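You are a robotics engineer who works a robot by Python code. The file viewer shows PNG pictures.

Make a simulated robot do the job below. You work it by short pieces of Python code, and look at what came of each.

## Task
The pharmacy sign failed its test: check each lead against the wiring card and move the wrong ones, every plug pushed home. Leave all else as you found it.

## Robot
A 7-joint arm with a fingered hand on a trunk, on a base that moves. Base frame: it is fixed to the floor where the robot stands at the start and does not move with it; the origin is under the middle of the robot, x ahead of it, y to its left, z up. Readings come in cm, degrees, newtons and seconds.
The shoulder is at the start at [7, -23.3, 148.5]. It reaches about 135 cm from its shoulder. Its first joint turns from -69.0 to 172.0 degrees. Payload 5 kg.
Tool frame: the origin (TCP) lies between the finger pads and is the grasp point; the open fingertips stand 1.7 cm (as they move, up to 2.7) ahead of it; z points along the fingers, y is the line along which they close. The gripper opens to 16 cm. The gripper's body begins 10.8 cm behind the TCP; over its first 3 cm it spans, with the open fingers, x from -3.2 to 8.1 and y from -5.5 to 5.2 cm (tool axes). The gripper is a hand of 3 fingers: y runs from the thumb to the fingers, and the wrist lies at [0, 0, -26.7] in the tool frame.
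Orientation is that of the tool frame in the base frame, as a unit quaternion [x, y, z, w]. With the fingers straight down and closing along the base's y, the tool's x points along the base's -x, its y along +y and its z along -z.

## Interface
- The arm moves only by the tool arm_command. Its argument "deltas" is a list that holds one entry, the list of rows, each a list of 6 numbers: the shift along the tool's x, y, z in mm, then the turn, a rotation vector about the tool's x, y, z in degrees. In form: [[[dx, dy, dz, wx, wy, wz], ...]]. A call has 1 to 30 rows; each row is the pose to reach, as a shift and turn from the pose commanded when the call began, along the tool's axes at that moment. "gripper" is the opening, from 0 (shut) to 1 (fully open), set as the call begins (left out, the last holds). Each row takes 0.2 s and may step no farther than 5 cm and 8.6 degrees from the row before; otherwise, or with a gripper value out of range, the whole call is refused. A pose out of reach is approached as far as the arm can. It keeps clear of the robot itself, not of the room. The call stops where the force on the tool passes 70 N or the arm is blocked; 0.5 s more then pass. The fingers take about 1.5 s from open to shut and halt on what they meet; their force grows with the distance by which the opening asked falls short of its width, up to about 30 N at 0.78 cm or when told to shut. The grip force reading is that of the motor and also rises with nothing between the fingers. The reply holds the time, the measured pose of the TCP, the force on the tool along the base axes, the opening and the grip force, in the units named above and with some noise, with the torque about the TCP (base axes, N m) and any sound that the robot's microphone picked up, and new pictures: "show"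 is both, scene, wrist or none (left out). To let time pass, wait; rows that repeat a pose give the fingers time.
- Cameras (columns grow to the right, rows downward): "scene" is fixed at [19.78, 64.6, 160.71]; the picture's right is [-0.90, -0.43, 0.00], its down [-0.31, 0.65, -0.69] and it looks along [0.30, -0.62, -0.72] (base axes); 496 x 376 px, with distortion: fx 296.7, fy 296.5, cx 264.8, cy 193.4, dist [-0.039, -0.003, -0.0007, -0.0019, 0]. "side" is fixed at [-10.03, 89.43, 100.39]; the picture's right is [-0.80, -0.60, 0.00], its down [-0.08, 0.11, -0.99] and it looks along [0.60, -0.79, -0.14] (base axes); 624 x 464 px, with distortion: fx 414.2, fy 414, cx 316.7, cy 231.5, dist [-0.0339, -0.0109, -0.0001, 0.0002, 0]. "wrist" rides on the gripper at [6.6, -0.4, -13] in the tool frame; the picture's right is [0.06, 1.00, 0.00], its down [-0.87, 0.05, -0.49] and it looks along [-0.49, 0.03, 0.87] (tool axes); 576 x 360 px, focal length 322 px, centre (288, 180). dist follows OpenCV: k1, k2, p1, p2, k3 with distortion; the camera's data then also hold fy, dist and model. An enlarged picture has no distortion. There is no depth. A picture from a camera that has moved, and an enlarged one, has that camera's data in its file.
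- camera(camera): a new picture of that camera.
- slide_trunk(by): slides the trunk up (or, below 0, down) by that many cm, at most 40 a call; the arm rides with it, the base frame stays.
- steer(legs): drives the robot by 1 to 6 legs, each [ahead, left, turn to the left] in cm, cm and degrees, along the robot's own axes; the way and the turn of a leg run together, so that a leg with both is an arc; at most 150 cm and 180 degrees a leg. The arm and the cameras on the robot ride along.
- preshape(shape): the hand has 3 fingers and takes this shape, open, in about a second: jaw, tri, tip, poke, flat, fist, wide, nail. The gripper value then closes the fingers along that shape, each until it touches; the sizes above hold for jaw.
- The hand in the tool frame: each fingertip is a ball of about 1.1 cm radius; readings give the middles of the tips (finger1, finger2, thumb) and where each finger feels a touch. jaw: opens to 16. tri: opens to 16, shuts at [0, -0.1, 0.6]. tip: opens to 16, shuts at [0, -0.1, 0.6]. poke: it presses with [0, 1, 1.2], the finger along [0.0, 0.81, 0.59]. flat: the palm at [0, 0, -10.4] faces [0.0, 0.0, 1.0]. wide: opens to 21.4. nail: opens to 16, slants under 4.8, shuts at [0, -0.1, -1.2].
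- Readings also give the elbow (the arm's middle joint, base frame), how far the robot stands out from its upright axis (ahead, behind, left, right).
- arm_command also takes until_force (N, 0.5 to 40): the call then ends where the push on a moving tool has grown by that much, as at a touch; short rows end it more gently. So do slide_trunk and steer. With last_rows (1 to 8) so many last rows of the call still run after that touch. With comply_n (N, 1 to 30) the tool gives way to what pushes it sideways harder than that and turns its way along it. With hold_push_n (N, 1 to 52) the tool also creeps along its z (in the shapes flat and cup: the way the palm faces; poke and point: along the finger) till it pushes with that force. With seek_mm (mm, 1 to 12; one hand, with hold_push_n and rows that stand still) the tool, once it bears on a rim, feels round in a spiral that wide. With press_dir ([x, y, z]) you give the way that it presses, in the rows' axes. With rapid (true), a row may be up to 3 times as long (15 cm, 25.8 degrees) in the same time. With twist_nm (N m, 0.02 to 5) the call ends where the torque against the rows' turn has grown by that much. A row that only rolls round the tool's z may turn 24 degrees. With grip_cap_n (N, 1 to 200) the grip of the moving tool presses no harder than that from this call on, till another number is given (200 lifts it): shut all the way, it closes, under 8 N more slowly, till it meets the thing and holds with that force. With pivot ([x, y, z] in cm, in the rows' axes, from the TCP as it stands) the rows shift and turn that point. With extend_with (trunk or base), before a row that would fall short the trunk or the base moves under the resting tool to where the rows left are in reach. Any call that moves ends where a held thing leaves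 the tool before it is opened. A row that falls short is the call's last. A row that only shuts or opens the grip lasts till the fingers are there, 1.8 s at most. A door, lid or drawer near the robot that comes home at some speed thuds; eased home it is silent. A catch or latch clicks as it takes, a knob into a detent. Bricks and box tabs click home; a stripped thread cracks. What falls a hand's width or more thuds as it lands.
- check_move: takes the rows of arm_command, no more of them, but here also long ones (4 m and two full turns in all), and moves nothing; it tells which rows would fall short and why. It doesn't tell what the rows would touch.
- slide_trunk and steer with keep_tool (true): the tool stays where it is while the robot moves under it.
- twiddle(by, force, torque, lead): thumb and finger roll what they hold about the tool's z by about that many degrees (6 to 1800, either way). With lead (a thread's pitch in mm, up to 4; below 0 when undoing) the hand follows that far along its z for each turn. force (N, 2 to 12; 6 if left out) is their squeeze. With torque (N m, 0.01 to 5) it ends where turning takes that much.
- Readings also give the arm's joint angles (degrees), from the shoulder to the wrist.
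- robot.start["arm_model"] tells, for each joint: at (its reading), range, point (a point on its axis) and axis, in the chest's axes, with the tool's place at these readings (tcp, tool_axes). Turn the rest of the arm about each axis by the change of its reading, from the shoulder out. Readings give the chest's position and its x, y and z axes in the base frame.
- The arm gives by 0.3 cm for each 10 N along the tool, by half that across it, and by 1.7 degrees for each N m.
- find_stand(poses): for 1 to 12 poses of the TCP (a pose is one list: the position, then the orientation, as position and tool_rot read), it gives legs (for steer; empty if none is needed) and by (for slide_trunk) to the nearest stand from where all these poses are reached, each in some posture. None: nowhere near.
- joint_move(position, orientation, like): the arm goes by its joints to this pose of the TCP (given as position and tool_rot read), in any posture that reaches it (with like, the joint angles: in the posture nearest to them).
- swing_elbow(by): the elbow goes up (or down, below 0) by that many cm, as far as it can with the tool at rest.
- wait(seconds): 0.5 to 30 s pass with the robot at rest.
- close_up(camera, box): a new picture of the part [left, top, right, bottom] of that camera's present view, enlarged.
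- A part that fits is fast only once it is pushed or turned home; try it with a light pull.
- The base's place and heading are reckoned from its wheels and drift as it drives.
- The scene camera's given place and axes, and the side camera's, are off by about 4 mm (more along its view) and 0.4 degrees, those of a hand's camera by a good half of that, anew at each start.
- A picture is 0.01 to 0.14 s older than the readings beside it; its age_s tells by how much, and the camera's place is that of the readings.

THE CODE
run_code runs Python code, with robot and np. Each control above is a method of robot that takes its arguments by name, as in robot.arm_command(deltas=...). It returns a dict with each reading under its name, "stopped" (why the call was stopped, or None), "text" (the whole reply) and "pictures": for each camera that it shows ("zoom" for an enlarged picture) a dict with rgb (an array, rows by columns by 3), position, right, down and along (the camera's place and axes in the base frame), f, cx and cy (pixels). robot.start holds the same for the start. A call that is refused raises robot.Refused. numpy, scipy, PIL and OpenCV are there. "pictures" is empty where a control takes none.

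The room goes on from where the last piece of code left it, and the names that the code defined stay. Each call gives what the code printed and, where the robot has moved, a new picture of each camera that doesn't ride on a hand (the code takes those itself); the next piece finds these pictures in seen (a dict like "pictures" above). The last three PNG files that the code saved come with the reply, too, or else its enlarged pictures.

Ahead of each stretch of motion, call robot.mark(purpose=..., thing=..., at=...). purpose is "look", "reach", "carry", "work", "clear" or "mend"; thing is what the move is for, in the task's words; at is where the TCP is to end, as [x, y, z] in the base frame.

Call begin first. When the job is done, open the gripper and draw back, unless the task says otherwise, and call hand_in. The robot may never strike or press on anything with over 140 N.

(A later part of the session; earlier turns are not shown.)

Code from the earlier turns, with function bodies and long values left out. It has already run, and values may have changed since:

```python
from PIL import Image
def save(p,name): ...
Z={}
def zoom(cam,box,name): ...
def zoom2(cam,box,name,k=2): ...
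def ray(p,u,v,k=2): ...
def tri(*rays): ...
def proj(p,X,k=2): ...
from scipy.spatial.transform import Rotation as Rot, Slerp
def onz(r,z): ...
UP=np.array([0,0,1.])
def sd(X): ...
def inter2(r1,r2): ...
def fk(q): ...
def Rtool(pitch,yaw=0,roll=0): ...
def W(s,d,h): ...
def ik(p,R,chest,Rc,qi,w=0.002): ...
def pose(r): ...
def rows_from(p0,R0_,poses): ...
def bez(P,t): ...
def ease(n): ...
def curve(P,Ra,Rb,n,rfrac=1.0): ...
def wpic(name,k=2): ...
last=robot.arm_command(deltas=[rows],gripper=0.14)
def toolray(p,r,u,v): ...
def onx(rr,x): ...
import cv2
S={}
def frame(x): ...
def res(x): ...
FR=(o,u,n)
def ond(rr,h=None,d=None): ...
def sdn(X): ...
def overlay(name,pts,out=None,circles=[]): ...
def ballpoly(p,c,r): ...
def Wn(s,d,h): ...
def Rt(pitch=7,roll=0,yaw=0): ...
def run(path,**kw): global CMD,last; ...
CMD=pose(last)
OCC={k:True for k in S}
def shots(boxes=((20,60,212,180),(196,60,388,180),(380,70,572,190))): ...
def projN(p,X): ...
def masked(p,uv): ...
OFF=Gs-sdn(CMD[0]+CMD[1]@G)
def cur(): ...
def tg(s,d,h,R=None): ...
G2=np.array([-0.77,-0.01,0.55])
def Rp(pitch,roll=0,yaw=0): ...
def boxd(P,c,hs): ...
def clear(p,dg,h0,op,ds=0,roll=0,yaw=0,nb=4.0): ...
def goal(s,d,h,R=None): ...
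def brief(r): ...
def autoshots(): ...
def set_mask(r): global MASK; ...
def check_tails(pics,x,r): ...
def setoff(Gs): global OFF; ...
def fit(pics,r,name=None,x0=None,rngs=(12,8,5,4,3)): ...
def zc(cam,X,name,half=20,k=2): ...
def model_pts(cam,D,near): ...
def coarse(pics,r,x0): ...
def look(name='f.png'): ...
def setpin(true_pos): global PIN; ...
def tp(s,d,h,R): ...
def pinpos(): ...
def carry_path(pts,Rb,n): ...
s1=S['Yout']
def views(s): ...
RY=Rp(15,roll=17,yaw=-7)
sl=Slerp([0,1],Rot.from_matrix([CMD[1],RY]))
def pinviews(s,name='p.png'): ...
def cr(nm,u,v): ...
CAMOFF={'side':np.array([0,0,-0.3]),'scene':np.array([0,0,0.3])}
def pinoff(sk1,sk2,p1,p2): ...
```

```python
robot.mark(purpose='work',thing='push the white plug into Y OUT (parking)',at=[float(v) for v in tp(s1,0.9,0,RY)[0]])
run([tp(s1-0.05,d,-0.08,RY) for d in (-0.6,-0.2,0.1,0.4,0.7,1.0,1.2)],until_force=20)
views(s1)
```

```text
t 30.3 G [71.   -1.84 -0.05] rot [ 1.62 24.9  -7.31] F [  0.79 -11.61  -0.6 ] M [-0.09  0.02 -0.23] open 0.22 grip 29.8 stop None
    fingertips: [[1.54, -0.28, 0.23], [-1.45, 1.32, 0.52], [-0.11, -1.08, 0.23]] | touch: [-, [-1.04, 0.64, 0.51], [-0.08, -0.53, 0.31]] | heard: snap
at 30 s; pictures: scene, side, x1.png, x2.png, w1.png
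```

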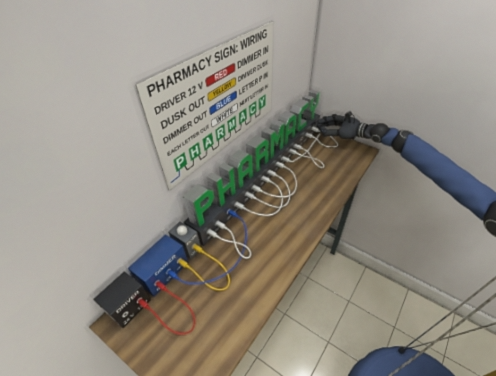

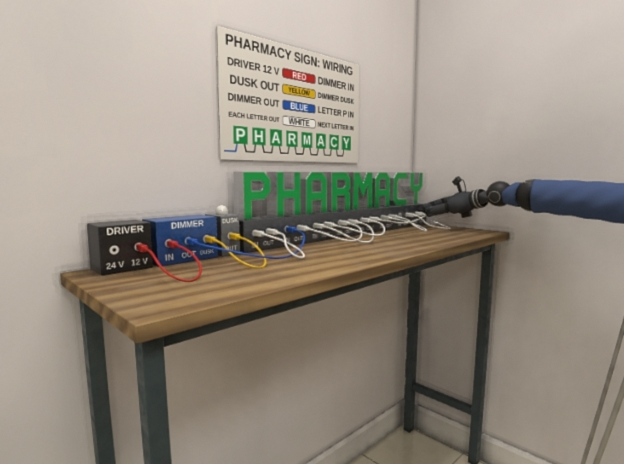

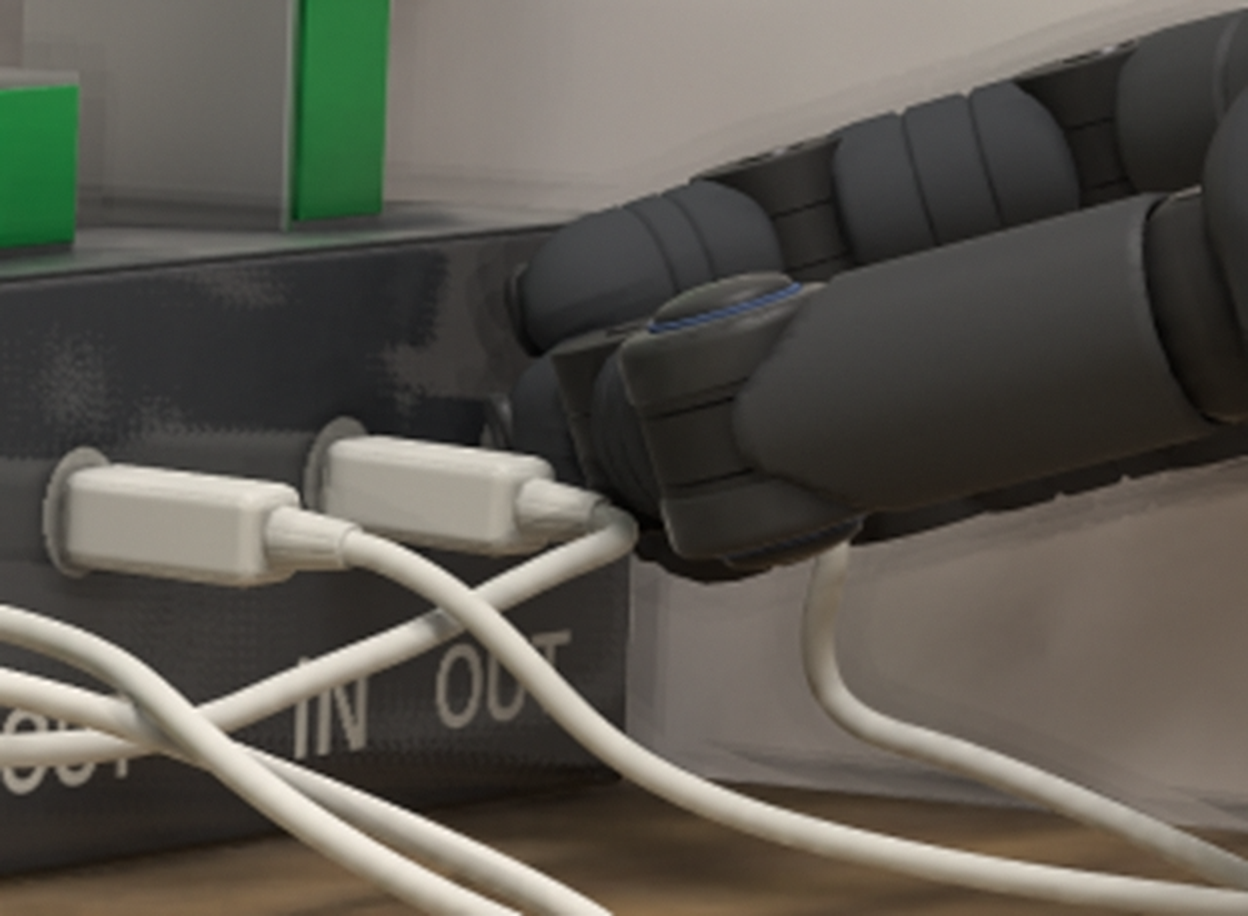

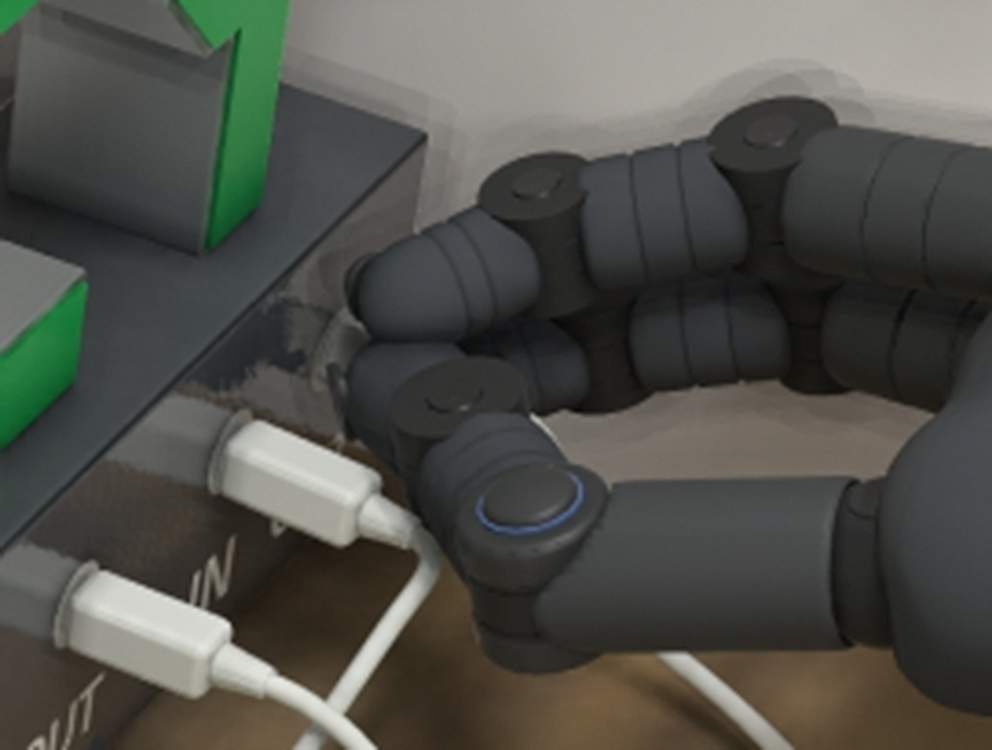

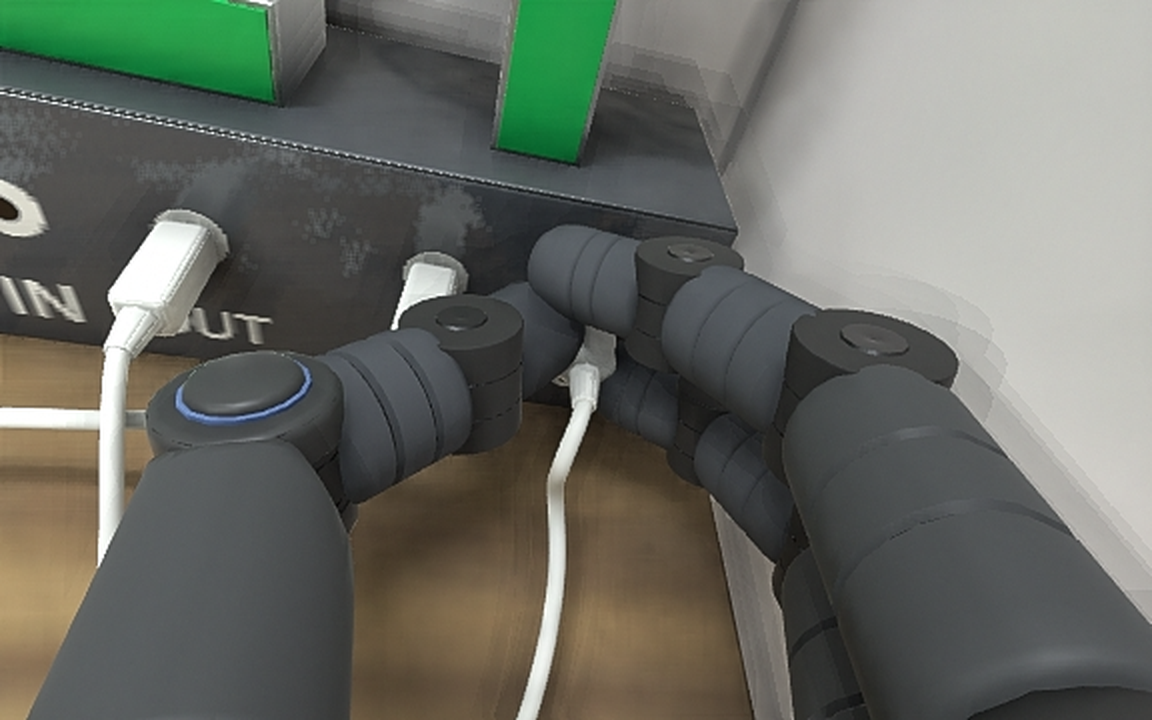

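```python
OCC['Yout']=True
RG=Rp(15,roll=-8,yaw=-3)
c=cur(); print(c)
RY2=Rp(15,roll=19,yaw=-9.5)
robot.mark(purpose='clear',thing='white plug parked in Y OUT',at=[float(v) for v in tg(c[0]-0.3,-4.2,2.0,RY2)[0]])
run([tg(c[0],c[1]-0.35,c[2],RY),tg(c[0],c[1]-0.5,c[2]+0.05,RY2),tg(c[0],-2.9,0.2,RY2),tg(c[0]-0.05,-3.7,0.8,RY2),tg(c[0]-0.4,-4.3,2.2,RY2)],gripper=0.06)
def pregrasp(key,lift=4.5,op=0.085,R=None,n=None):
    R=RG if R is None else R
    s=S[key]; c=cur()
    P=[c,np.array([c[0]+0.1*(s-c[0]),-5,lift+1]),np.array([s-0.1*(s-c[0]),-5.5,lift+1]),np.array([s,-4.2,2.6])]
    n=n or int(np.clip(abs(s-c[0])/3.2+3,5,20))
    robot.mark(purpose='reach',thing='plug in letter '+key[:-2 if key.endswith('in') else -3]+(' IN' if key.endswith('in') else ' OUT'),at=[float(v) for v in tg(s,-2.1,0.05,R)[0]])
    run([tg(*q,Rr) for q,Rr in curve(P,CMD[1],R,n)],gripper=op)
if abs(np.array(last['contact_force'])).max()<4:
    pregrasp('A2in')
    wpic('w1.png'); Gs,x=look()
zoom2('scene',[275,105,358,168],'x2.png')
```

```text
[70.72 -1.49 -0.01]
t 31.9 G [70.78 -4.29  2.2 ] rot [ 3.1 26.6 -6.8] F [ 0.   0.  -0.4] M [-0.01  0.01  0.04] open 1.11 grip 0.1 stop None
    fingertips: [[1.44, 1.51, 0.64], [-1.53, 1.54, 0.67], [0.04, -1.65, 0.5]]
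t 34.1 G [48.22 -3.95  2.53] rot [ 0.17 -0.16 -0.07] F [0.01 0.61 0.9 ] M [0.01 0.   0.  ] open 1.45 grip 0.0 stop None
    fingertips: [[1.43, 1.76, 0.6], [-1.48, 1.68, 0.59], [0.07, -1.86, 0.53]]
fit: shift [-0.18  0.23 -0.05] rot [0.   0.07 0.01] n 139 med 0.56 => G true [48.39 -4.19  2.58]
x2.png 5.88 times; it has an f, cx and cy of its own (375, 496, 3) 1745.4 -58.9 524.4
at 34 s; pictures: scene, side, w1.png, f.png, x2.png
```

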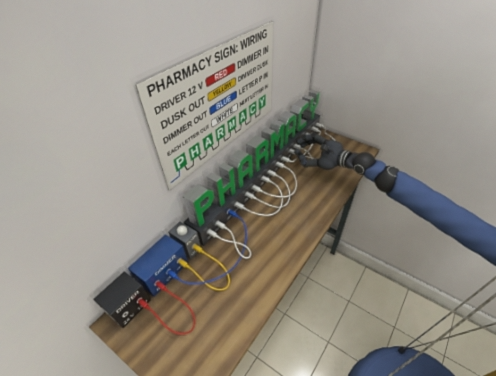

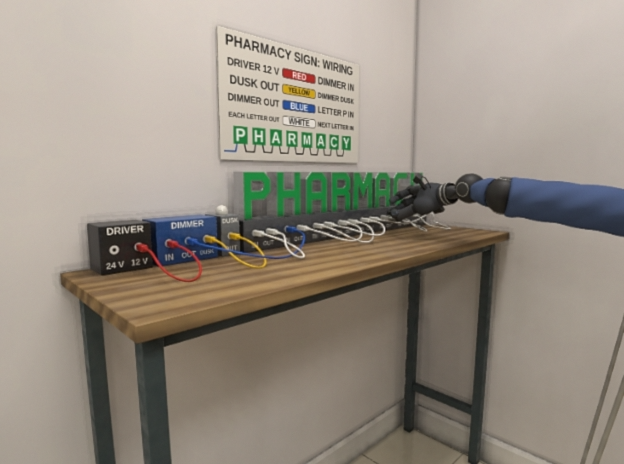

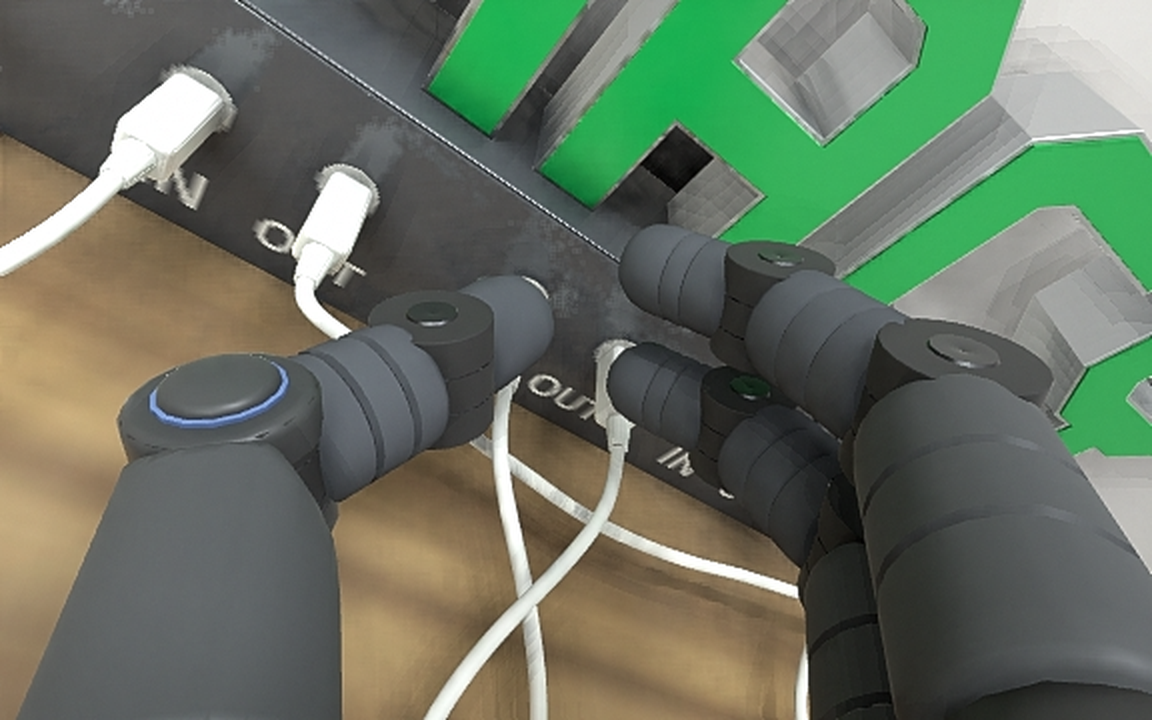

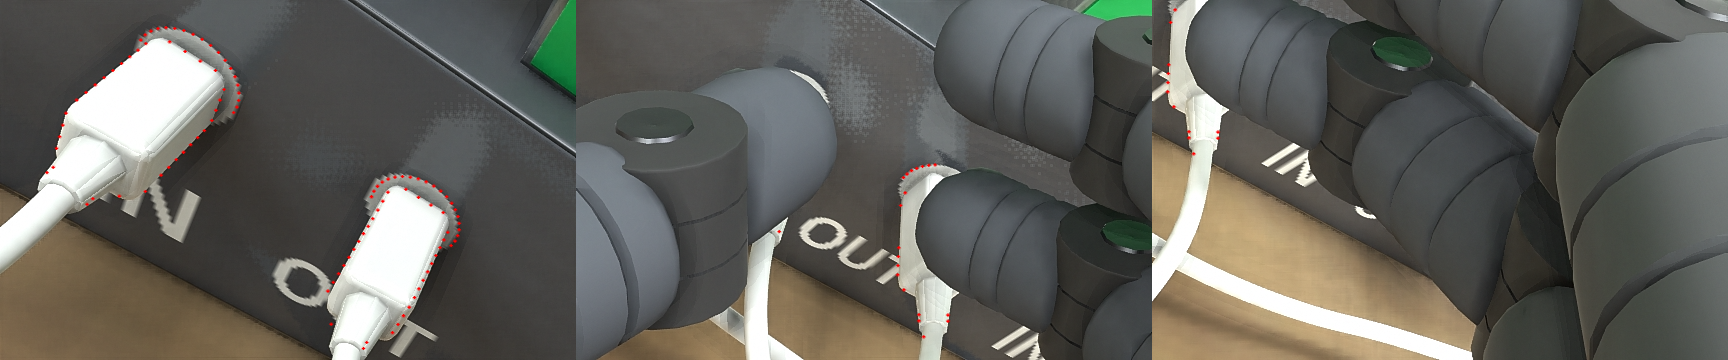

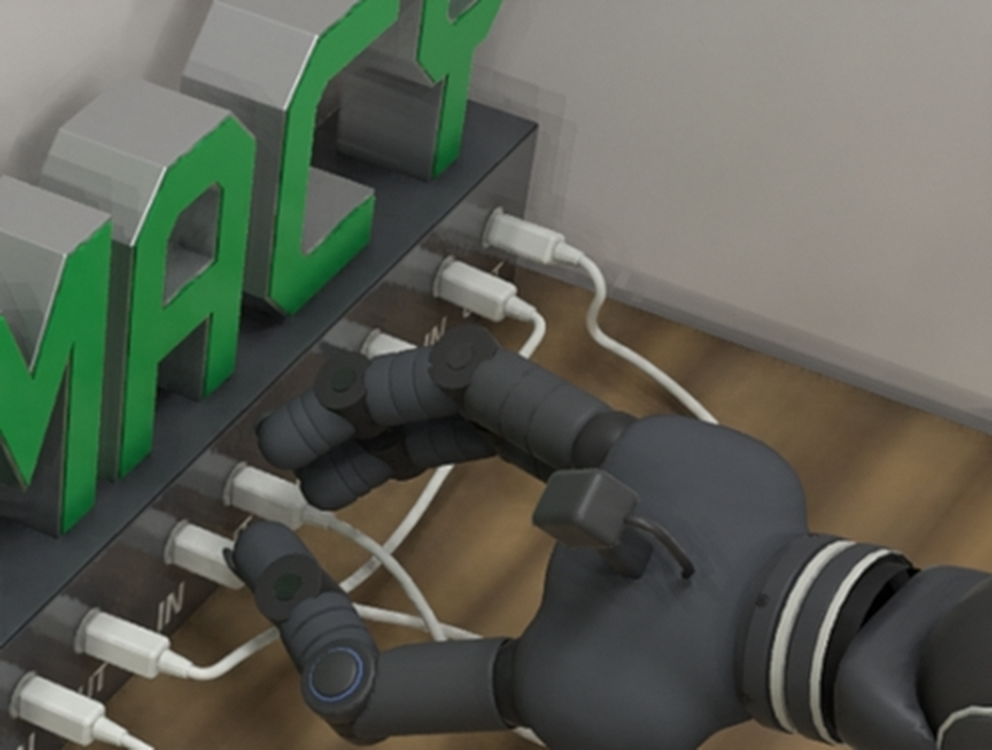

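```python
def grasp(key,Gs,R=None,ds=-0.05,dg=-2.1):
    R=RG if R is None else R
    s=S[key]+ds; setoff(Gs); c=cur()
    run([tg(s+0.3*(c[0]-s),-3.6,1.9,R),tg(s,-2.9,1.1,R),tg(s,dg-0.25,0.4,R),tg(s,dg,0.05,R)],until_force=8)
    if last['stopped']: return False
    g2,x=look(None); wpic('w1.png')
    if abs(g2[0]-s)>0.3 or abs(g2[2]-0.05)>0.3: print('off'); return False
    run([CMD]*2,gripper=0)
    t=last.get('touch')
    return last['grip_force']>25 and last['opening']>0.05
def pull(key,thing):
    c=cur(); R=CMD[1]
    robot.mark(purpose='work',thing=thing,at=[float(v) for v in tg(c[0],c[1]-2.2,c[2],R)[0]])
    run([tg(c[0],c[1]-d,c[2],R) for d in (0.2,0.5,0.9,1.4,1.9,2.2)],until_force=30)
    OCC[key]=False
ok=grasp('A2in',Gs); print(ok,last.get('touch'))
if ok:
    pull('A2in','pull the white plug out of the second A IN')
    pinviews(S['A2in']); wpic('w2.png')
```

```text
OFF [ 0.14 -0.12  0.09]
t 35.9 G [47.71 -1.81  0.07] rot [ 0.14 -0.07 -0.  ] F [-1.16 -1.08  1.8 ] M [-0.04  0.04  0.06] open 1.46 grip 0.1 stop None
    fingertips: [[1.43, 1.76, 0.6], [-1.48, 1.68, 0.59], [0.07, -1.86, 0.53]]
fit: shift [-0.21  0.24  0.06] rot [0.03 0.05 0.11] n 129 med 0.7 => G true [47.92 -2.05  0.01]
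t 37.2 G [47.69 -1.78  0.03] rot [0.11 0.01 0.06] F [-0.57 -1.2   1.02] M [-0.02  0.03  0.04] open 0.43 grip 17.6 stop None
    fingertips: [[1.5, 0.09, 0.42], [-1.5, 1.26, 0.57], [0.04, -1.33, 0.34]] | touch: [-, [-1.17, 0.58, 0.53], [-0.33, -0.53, 0.39]]
False [None, [-1.17, 0.58, 0.53], [-0.33, -0.53, 0.39]]
at 37 s; pictures: scene, side, w1.png
```

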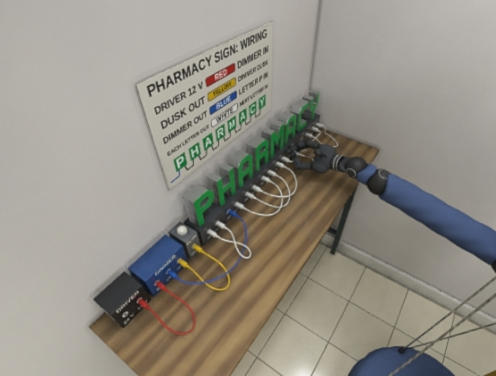

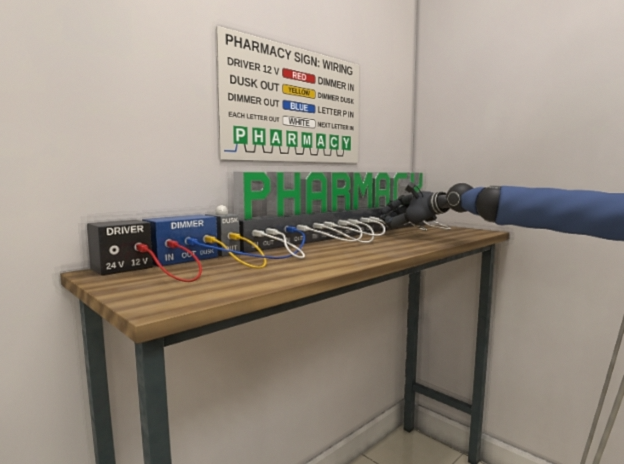

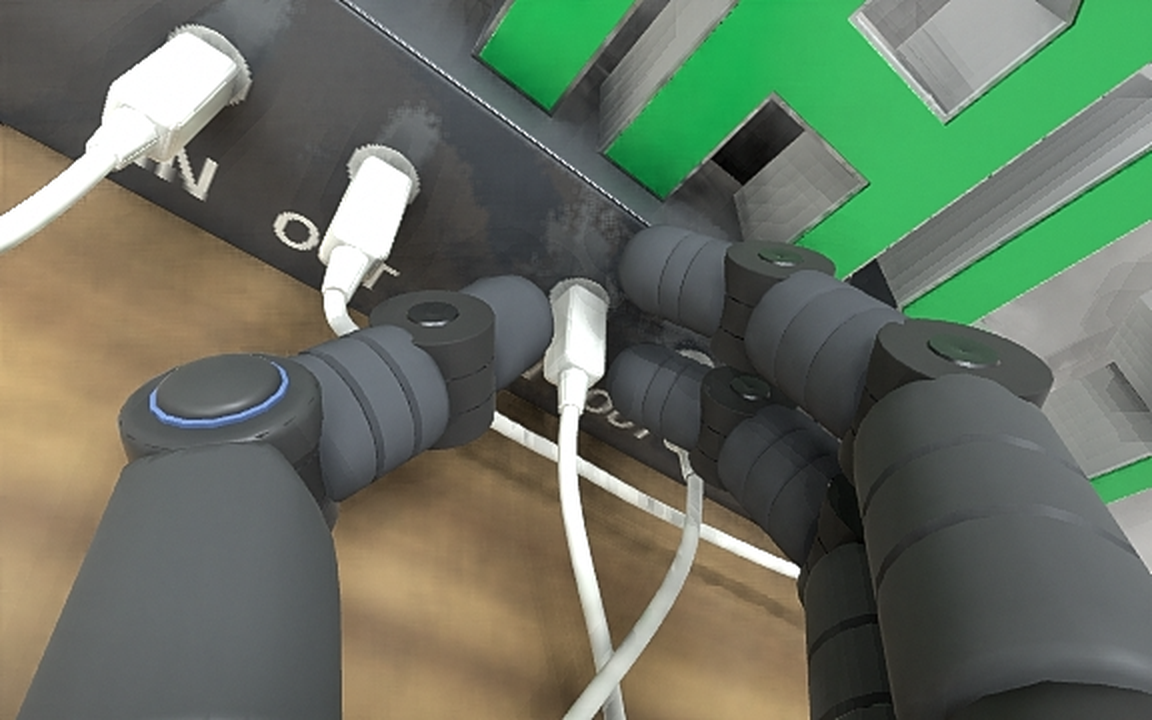

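```python
pull('A2in','pull the white plug out of the second A IN')
def pinviews(s,name='p.png'):
    outs=[]
    for cam,nm in (('side','x1.png'),('scene','x2.png')):
        q=zc(cam,W(s,-2,0),nm,half=22 if cam=='side' else 20)
        c=proj(q,W(s+0.2,-0.8,0)+CAMOFF[cam]); im=np.array(Image.open(nm)).astype(float); os.remove(nm)
        x0,y0=int(c[0])-130,int(c[1])-100; q['crop']=(x0,y0)
        cr=im[y0:y0+200,x0:x0+260]; cr=np.clip((cr-30)/(190-30),0,1)**0.7*255
        outs.append(cv2.resize(cr.astype(np.uint8),None,fx=3,fy=3,interpolation=cv2.INTER_CUBIC))
    Image.fromarray(np.hstack(outs)).save(name)
import os
pinviews(S['A2in']); wpic('w2.png')
```

```text
t 39.6 G [47.86 -4.04 -0.26] rot [ 0.1  -0.12 -0.19] F [-0.51  0.03  1.1 ] M [ 0.   -0.01  0.  ] open 0.1 grip 30.4 stop None
    fingertips: [[1.58, -0.16, 0.29], [-1.54, 1.29, 0.72], [0.09, -1.02, 0.29]] | touch: [-, [-1.1, 0.77, 0.49], [-0.11, -0.4, 0.43]] | heard: pop
at 40 s; pictures: scene, side, p.png, w2.png
```

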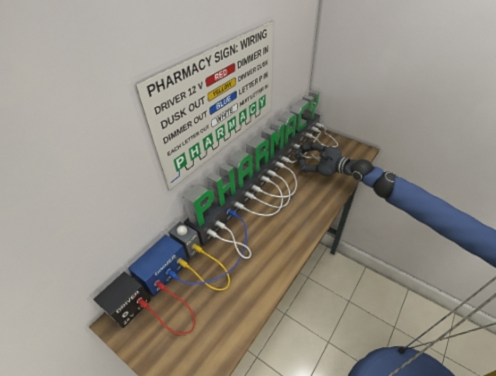

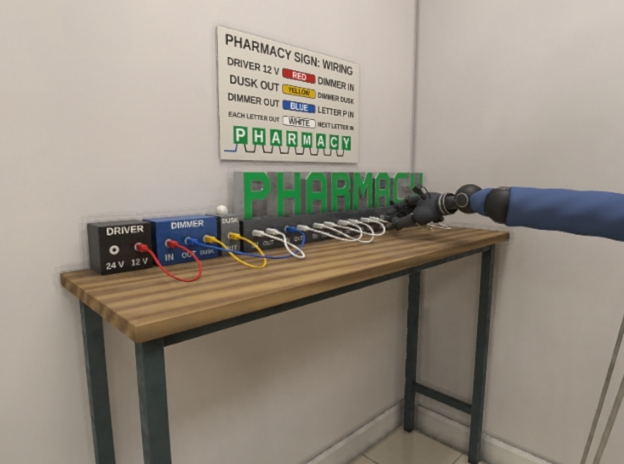

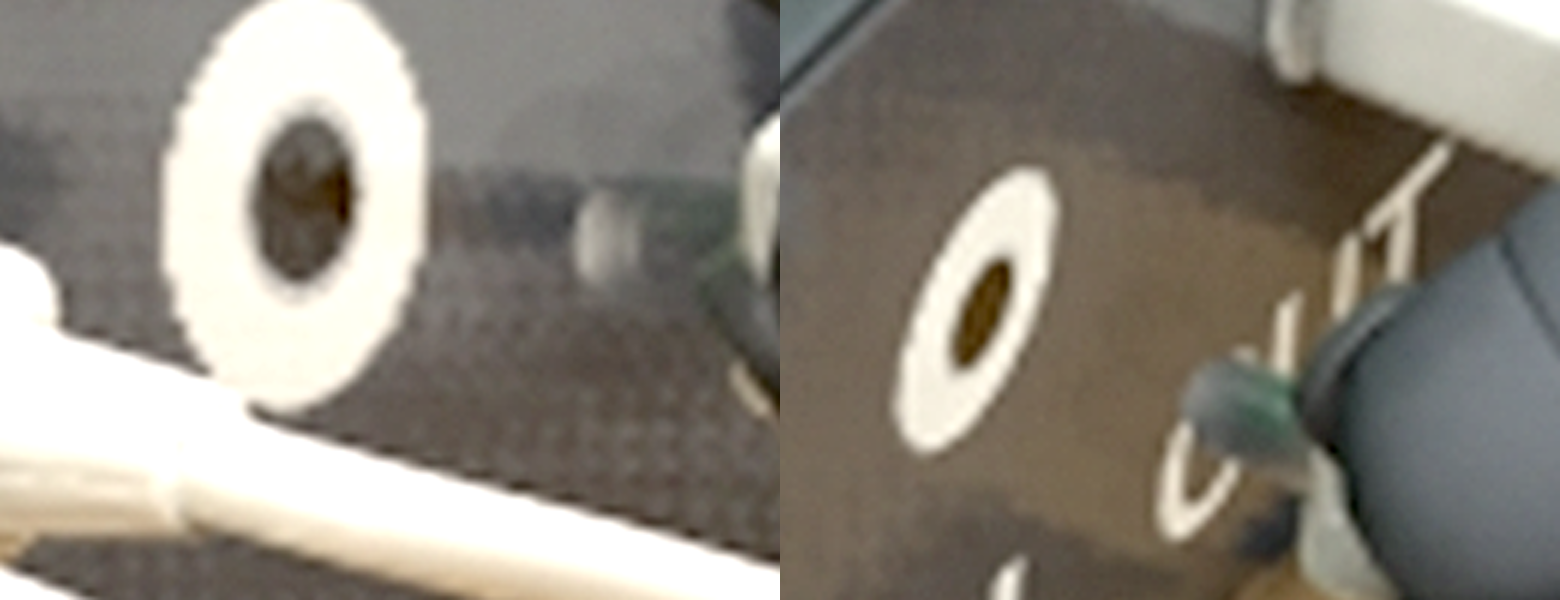

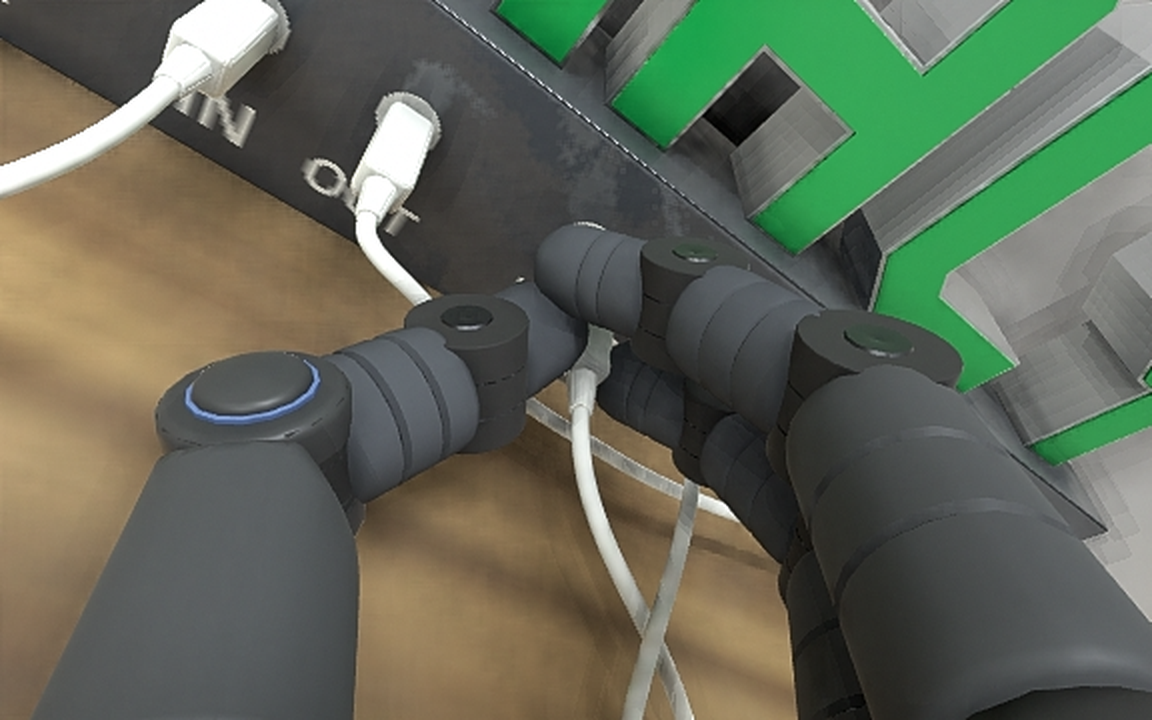

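```python
po=pinoff((300,200),(978,311),(607,240),(1212,398))
setpin(np.array([S['A2in'],0,0])+po)
def carry(key,thing,lift=4.2,R=None,n=None,back=-2.0,**kw):
    R=RG if R is None else R
    a=pinpos()[0]; s=S[key]; u=np.sign(s-a)
    n=n or int(np.clip(abs(s-a)/2.2+6,8,24))
    path=carry_path([(a,-1.8,lift+0.8),(a+u*3,back,lift),(s-u*3,back,lift),(s,-1.8,lift+0.3),(s,-1.4,1.0),(s,-0.8,0)],R,n)
    robot.mark(purpose='carry',thing=thing,at=[float(v) for v in tp(s,0.8,0,R)[0]])
    run(path,**kw); pinviews(s); wpic('w1.png')
carry('Cin','white plug from the second A OUT lead, to letter C IN')
Gs,x=look(None); print(cur())
```

```text
sock [48.22  0.04 -0.05] [0.31, 0.31] pin-sock [ 0.09 -1.38 -0.05] [0.28, 0.28] chain [48.21 -1.59  0.03]
PIN [-0.11  0.17  3.4 ]
t 42.1 G [57.3  -3.42  0.13] rot [ 0.1  -0.12 -0.19] F [-1.5  -0.83  0.6 ] M [-0.05  0.06 -0.03] open 0.1 grip 29.8 stop None
    fingertips: [[1.58, -0.16, 0.29], [-1.52, 1.37, 0.64], [0.09, -1.02, 0.29]] | touch: [-, [-1.12, 0.76, 0.54], [-0.12, -0.37, 0.46]]
fit: shift [-0.14  0.26 -0.24] rot [-0.03 -0.03 -0.01] n 90 med 0.59 => G true [57.44 -3.68  0.37]
[57.46 -3.72  0.1 ]
at 43 s; pictures: scene, side, p.png, w1.png
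```

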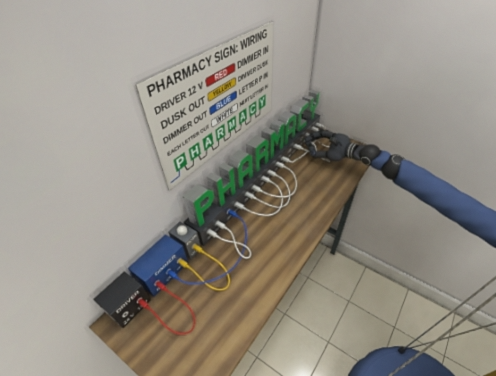

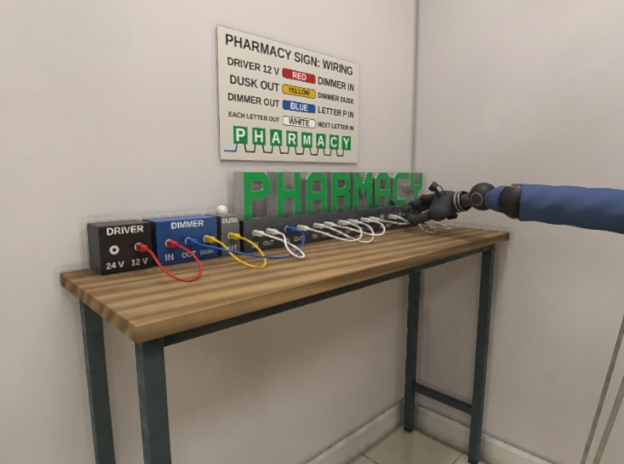

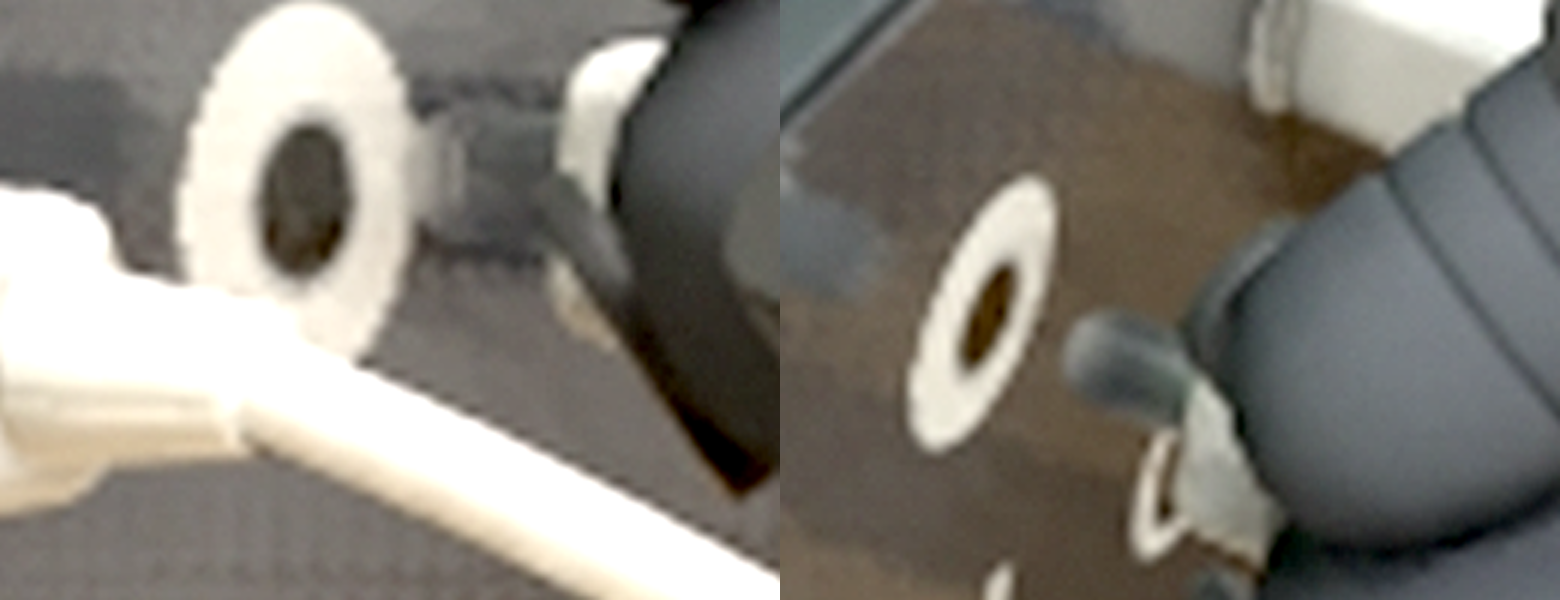

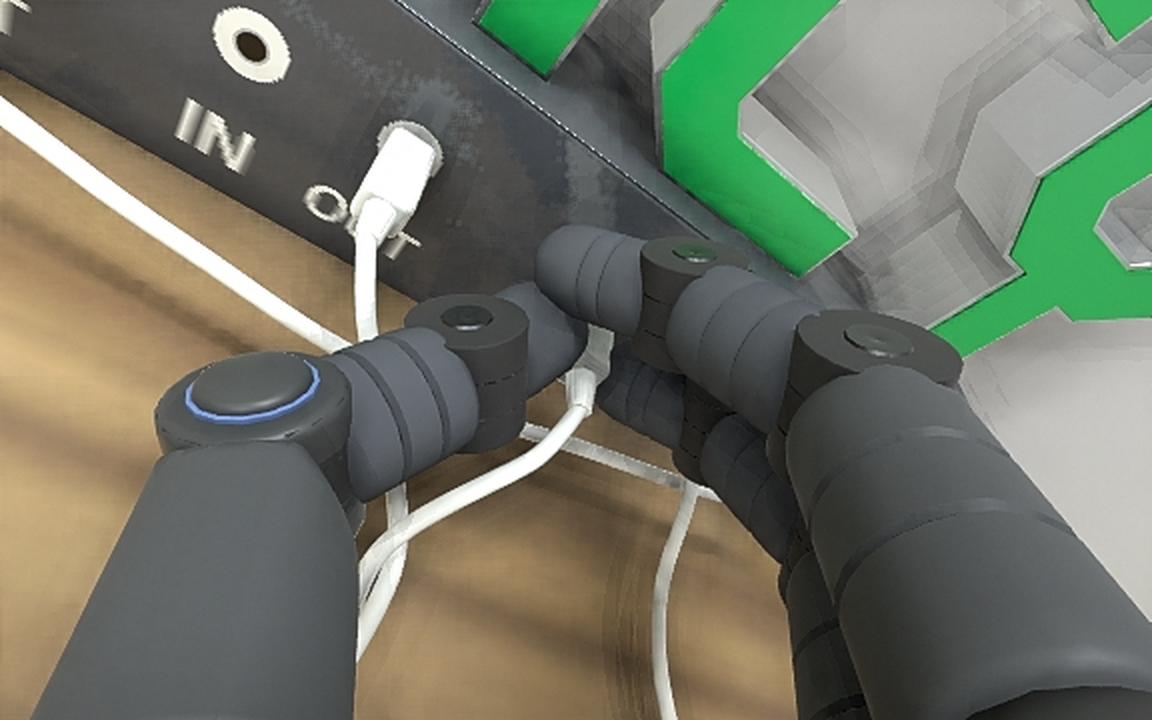

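```python
def insert(key,po,thing,depth=1.35):
    global OFF,CMD
    s=S[key]; OFF=OFF+(np.array([s,0,0])+po-pinpos()); R=CMD[1]
    robot.mark(purpose='work',thing=thing,at=[float(v) for v in tp(s,0.85,0,R)[0]])
    ds=[d for d in (-0.35,0.0,0.35,0.7,1.0) if d>po[1]+0.1]+[depth]
    run([tp(s,d,0,R) for d in ds],until_force=22)
    return 'snap' in last['text']
po=pinoff((303,198),(985,314),(440,170),(1098,352))
ok=insert('Cin',po,'push the white plug home in letter C IN'); print(ok)
pinviews(S['Cin'])
```

```text
sock [57.82  0.02 -0.03] [0.32, 0.32] pin-sock [-0.21 -0.8   0.19] [0.3, 0.3] chain [57.6 -0.8 -0. ]
t 44.6 G [57.42 -1.85 -0.16] rot [-0.03 -0.15  0.04] F [ -0.38 -11.88   1.9 ] M [-0.1   0.02  0.  ] open 0.17 grip 29.8 stop None
    fingertips: [[1.58, -0.16, 0.29], [-1.52, 1.37, 0.64], [-0.03, -1.0, 0.2]] | touch: [-, [-1.06, 0.67, 0.38], [-0.09, -0.36, 0.39]] | heard: snap
True
at 45 s; pictures: scene, side, p.png
```

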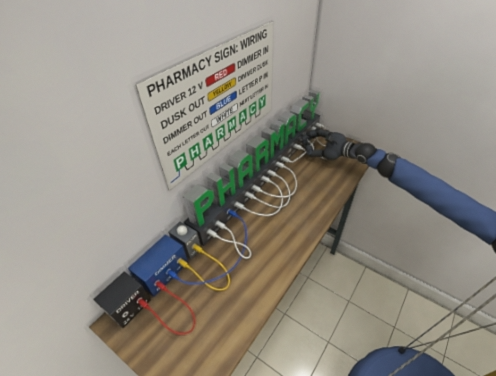

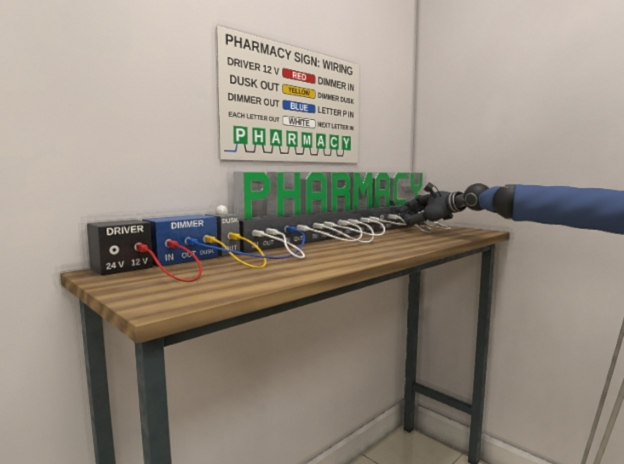

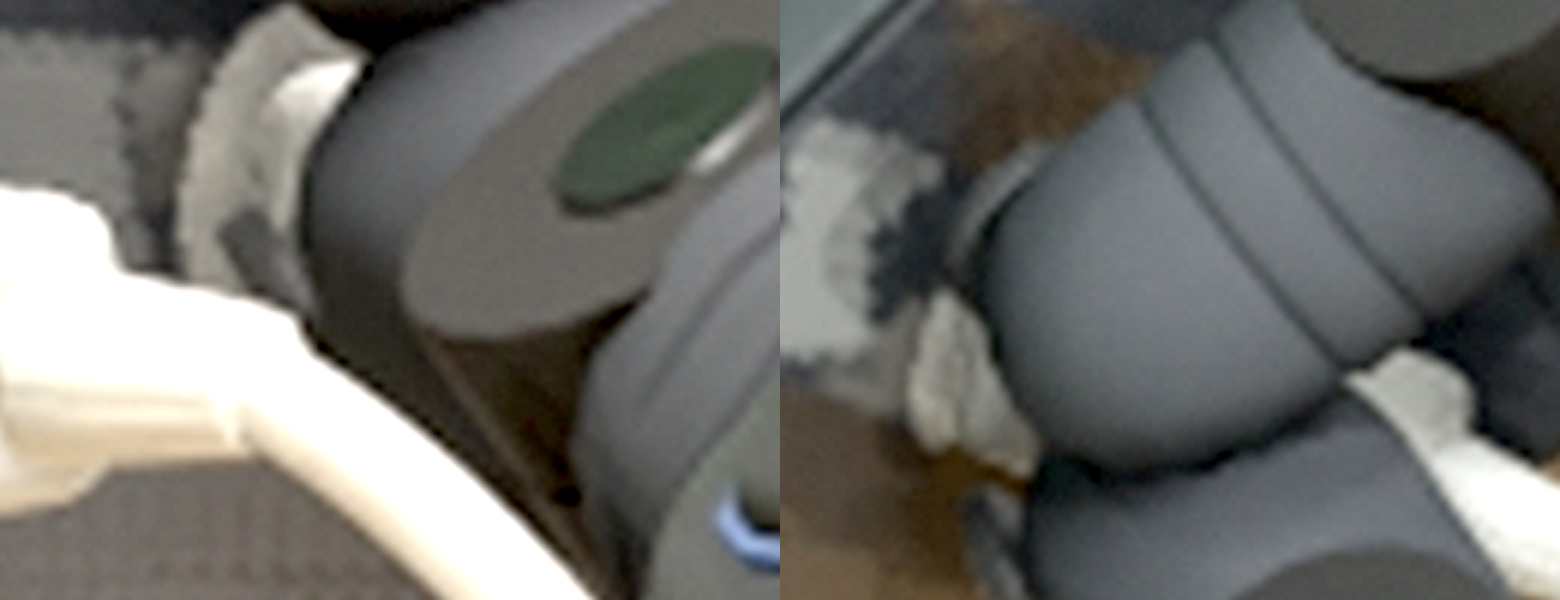

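```python
OCC['Cin']=True
def thumb_clear(p,roll,yaw,op,ds,h0=0.05,dg=-2.1,nb=-4):
    M=np.array([FR[1],FR[2],UP]); R=M@Rp(p,roll,yaw); o=np.array([ds,dg,h0])
    # sample neighbour surface
    pts=[[nb+a,d,b] for d in np.linspace(-2.75,-0.2,10) for a,b in [(.58,t) for t in np.linspace(-.5,.5,5)]+[(t,.56) for t in np.linspace(-.5,.5,5)]]
    pts+=[[nb+r*np.cos(t),d,r*np.sin(t)] for d,r in [(-3,.37),(-3.4,.32),(-3.74,.27),(-4.1,.19),(-4.5,.19)] for t in np.linspace(0,6.28,12)]
    Q=(np.array(pts)-o)@R+G2
    tip=np.array([0,-1.535-op,0.45]); j=tip+np.array([0,-1.35,-2.2])
    t=np.clip((Q-tip)@(j-tip)/((j-tip)@(j-tip)),0,1); dc=np.linalg.norm(Q-tip-t[:,None]*(j-tip),axis=1)-1.2
    return dc.min()
print('Yout event',thumb_clear(15,17,-7,-0.4,-0.3,dg=-1.95))
for p in (15,18):
  for ro in (10,16,22):
    for ya in (-3,0,2):
        print(p,ro,ya,round(thumb_clear(p,ro,ya,-0.35,0),2),round(thumb_clear(p,ro,ya,0.3,0.1),2),round(thumb_clear(p,ro,ya,0.3,0.1,h0=0.15),2),clear(p,-2.1,0.05,0.3,ds=0.1,roll=ro,yaw=ya,nb=5.6)[[0,3,4,5]])
```

```text
Yout event -0.16599163952837404
15 10 -3 0.03 -0.51 -0.45 [0.79 0.33 0.33 0.12]
15 10 0 0.14 -0.41 -0.36 [0.69 0.28 0.33 0.12]
15 10 2 0.2 -0.35 -0.3 [0.57 0.25 0.33 0.12]
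15 16 -3 0.23 -0.25 -0.2 [0.6  0.35 0.3  0.09]
15 16 0 0.33 -0.17 -0.1 [0.49 0.28 0.3  0.09]
15 16 2 0.39 -0.11 -0.05 [0.43 0.24 0.3  0.09]
15 22 -3 0.38 -0.08 -0.04 [0.51 0.36 0.25 0.04]
15 22 0 0.49 0.02 0.06 [0.39 0.28 0.25 0.04]
15 22 2 0.56 0.09 0.12 [0.33 0.23 0.25 0.04]
18 10 -3 0.1 -0.43 -0.36 [0.8  0.2  0.33 0.12]
18 10 0 0.21 -0.34 -0.28 [0.65 0.15 0.33 0.12]
18 10 2 0.27 -0.27 -0.22 [0.54 0.11 0.33 0.12]
18 16 -3 0.28 -0.19 -0.16 [0.58 0.21 0.3  0.09]
18 16 0 0.39 -0.07 -0.05 [0.49 0.15 0.3  0.09]
18 16 2 0.46 -0.01 0.02 [0.41 0.1  0.3  0.09]
18 22 -3 0.43 -0.03 0.01 [0.47 0.22 0.25 0.04]
18 22 0 0.53 0.06 0.1 [0.37 0.15 0.25 0.04]
18 22 2 0.59 0.13 0.16 [0.31 0.1  0.25 0.04]
at 45 s; pictures: none, as the robot has not moved
```

```python
RO=Rp(17,roll=19,yaw=0)
def release(thing,op=0.08):
    c=cur(); R=CMD[1]
    robot.mark(purpose='clear',thing=thing,at=[float(v) for v in tg(c[0],-3.6,1.6,R)[0]])
    run([tg(c[0],c[1]-0.4,c[2],R),tg(c[0],c[1]-0.5,c[2]+0.05,R),tg(c[0],-2.8,0.5,R),tg(c[0],-3.6,1.6,R)],gripper=op)
def pregrasp(key,thing,lift=4.5,op=None,R=None,n=None):
    R=RG if R is None else R
    s=S[key]; c=cur()
    P=[c,np.array([c[0]+0.05*(s-c[0]),-5.5,lift+1.5]),np.array([s-0.1*(s-c[0]),-5.5,lift+1]),np.array([s,-4.2,2.6])]
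    n=n or int(np.clip(abs(s-c[0])/3.2+3,6,22))
    robot.mark(purpose='reach',thing=thing,at=[float(v) for v in tg(s,-2.1,0.05,R)[0]])
    run([tg(*q,Rr) for q,Rr in curve(P,CMD[1],R,n)],**({} if op is None else dict(gripper=op)))
    print(last['joint angles']); wpic('w1.png'); return look()
release('white plug in letter C IN')
Gs,x=pregrasp('Aout','white plug in the first A OUT',R=RO)
zoom2('scene',[250,112,350,188],'x2.png')
```

```text
t 45.8 G [57.72 -3.44  1.31] rot [ 0.03 -0.17  0.06] F [0.86 0.33 0.4 ] M [ 0.03  0.   -0.02] open 1.34 grip 0.1 stop None
    fingertips: [[1.48, 1.75, 0.61], [-1.45, 1.71, 0.6], [-0.01, -2.1, 0.61]]
t 48.9 G [23.24 -3.97  2.21] rot [-0.95 26.79  2.92] F [ 0.41 -0.04  0.1 ] M [-0.03  0.01  0.  ] open 1.32 grip 0.2 stop None
    fingertips: [[1.48, 1.75, 0.61], [-1.45, 1.71, 0.6], [0.0, -1.9, 0.48]]
[-6.1, -7.6, -2.5, 105.3, 1.2, -25.9, 73.6]
fit: shift [-0.42  0.01  0.21] rot [ 0.01 -0.06  0.03] n 93 med 0.58 => G true [23.66 -3.98  2.  ]
x2.png 4.90 times; it has an f, cx and cy of its own (375, 496, 3) 1453.1 73.7 401.5
at 49 s; pictures: scene, side, w1.png, x2.png
```

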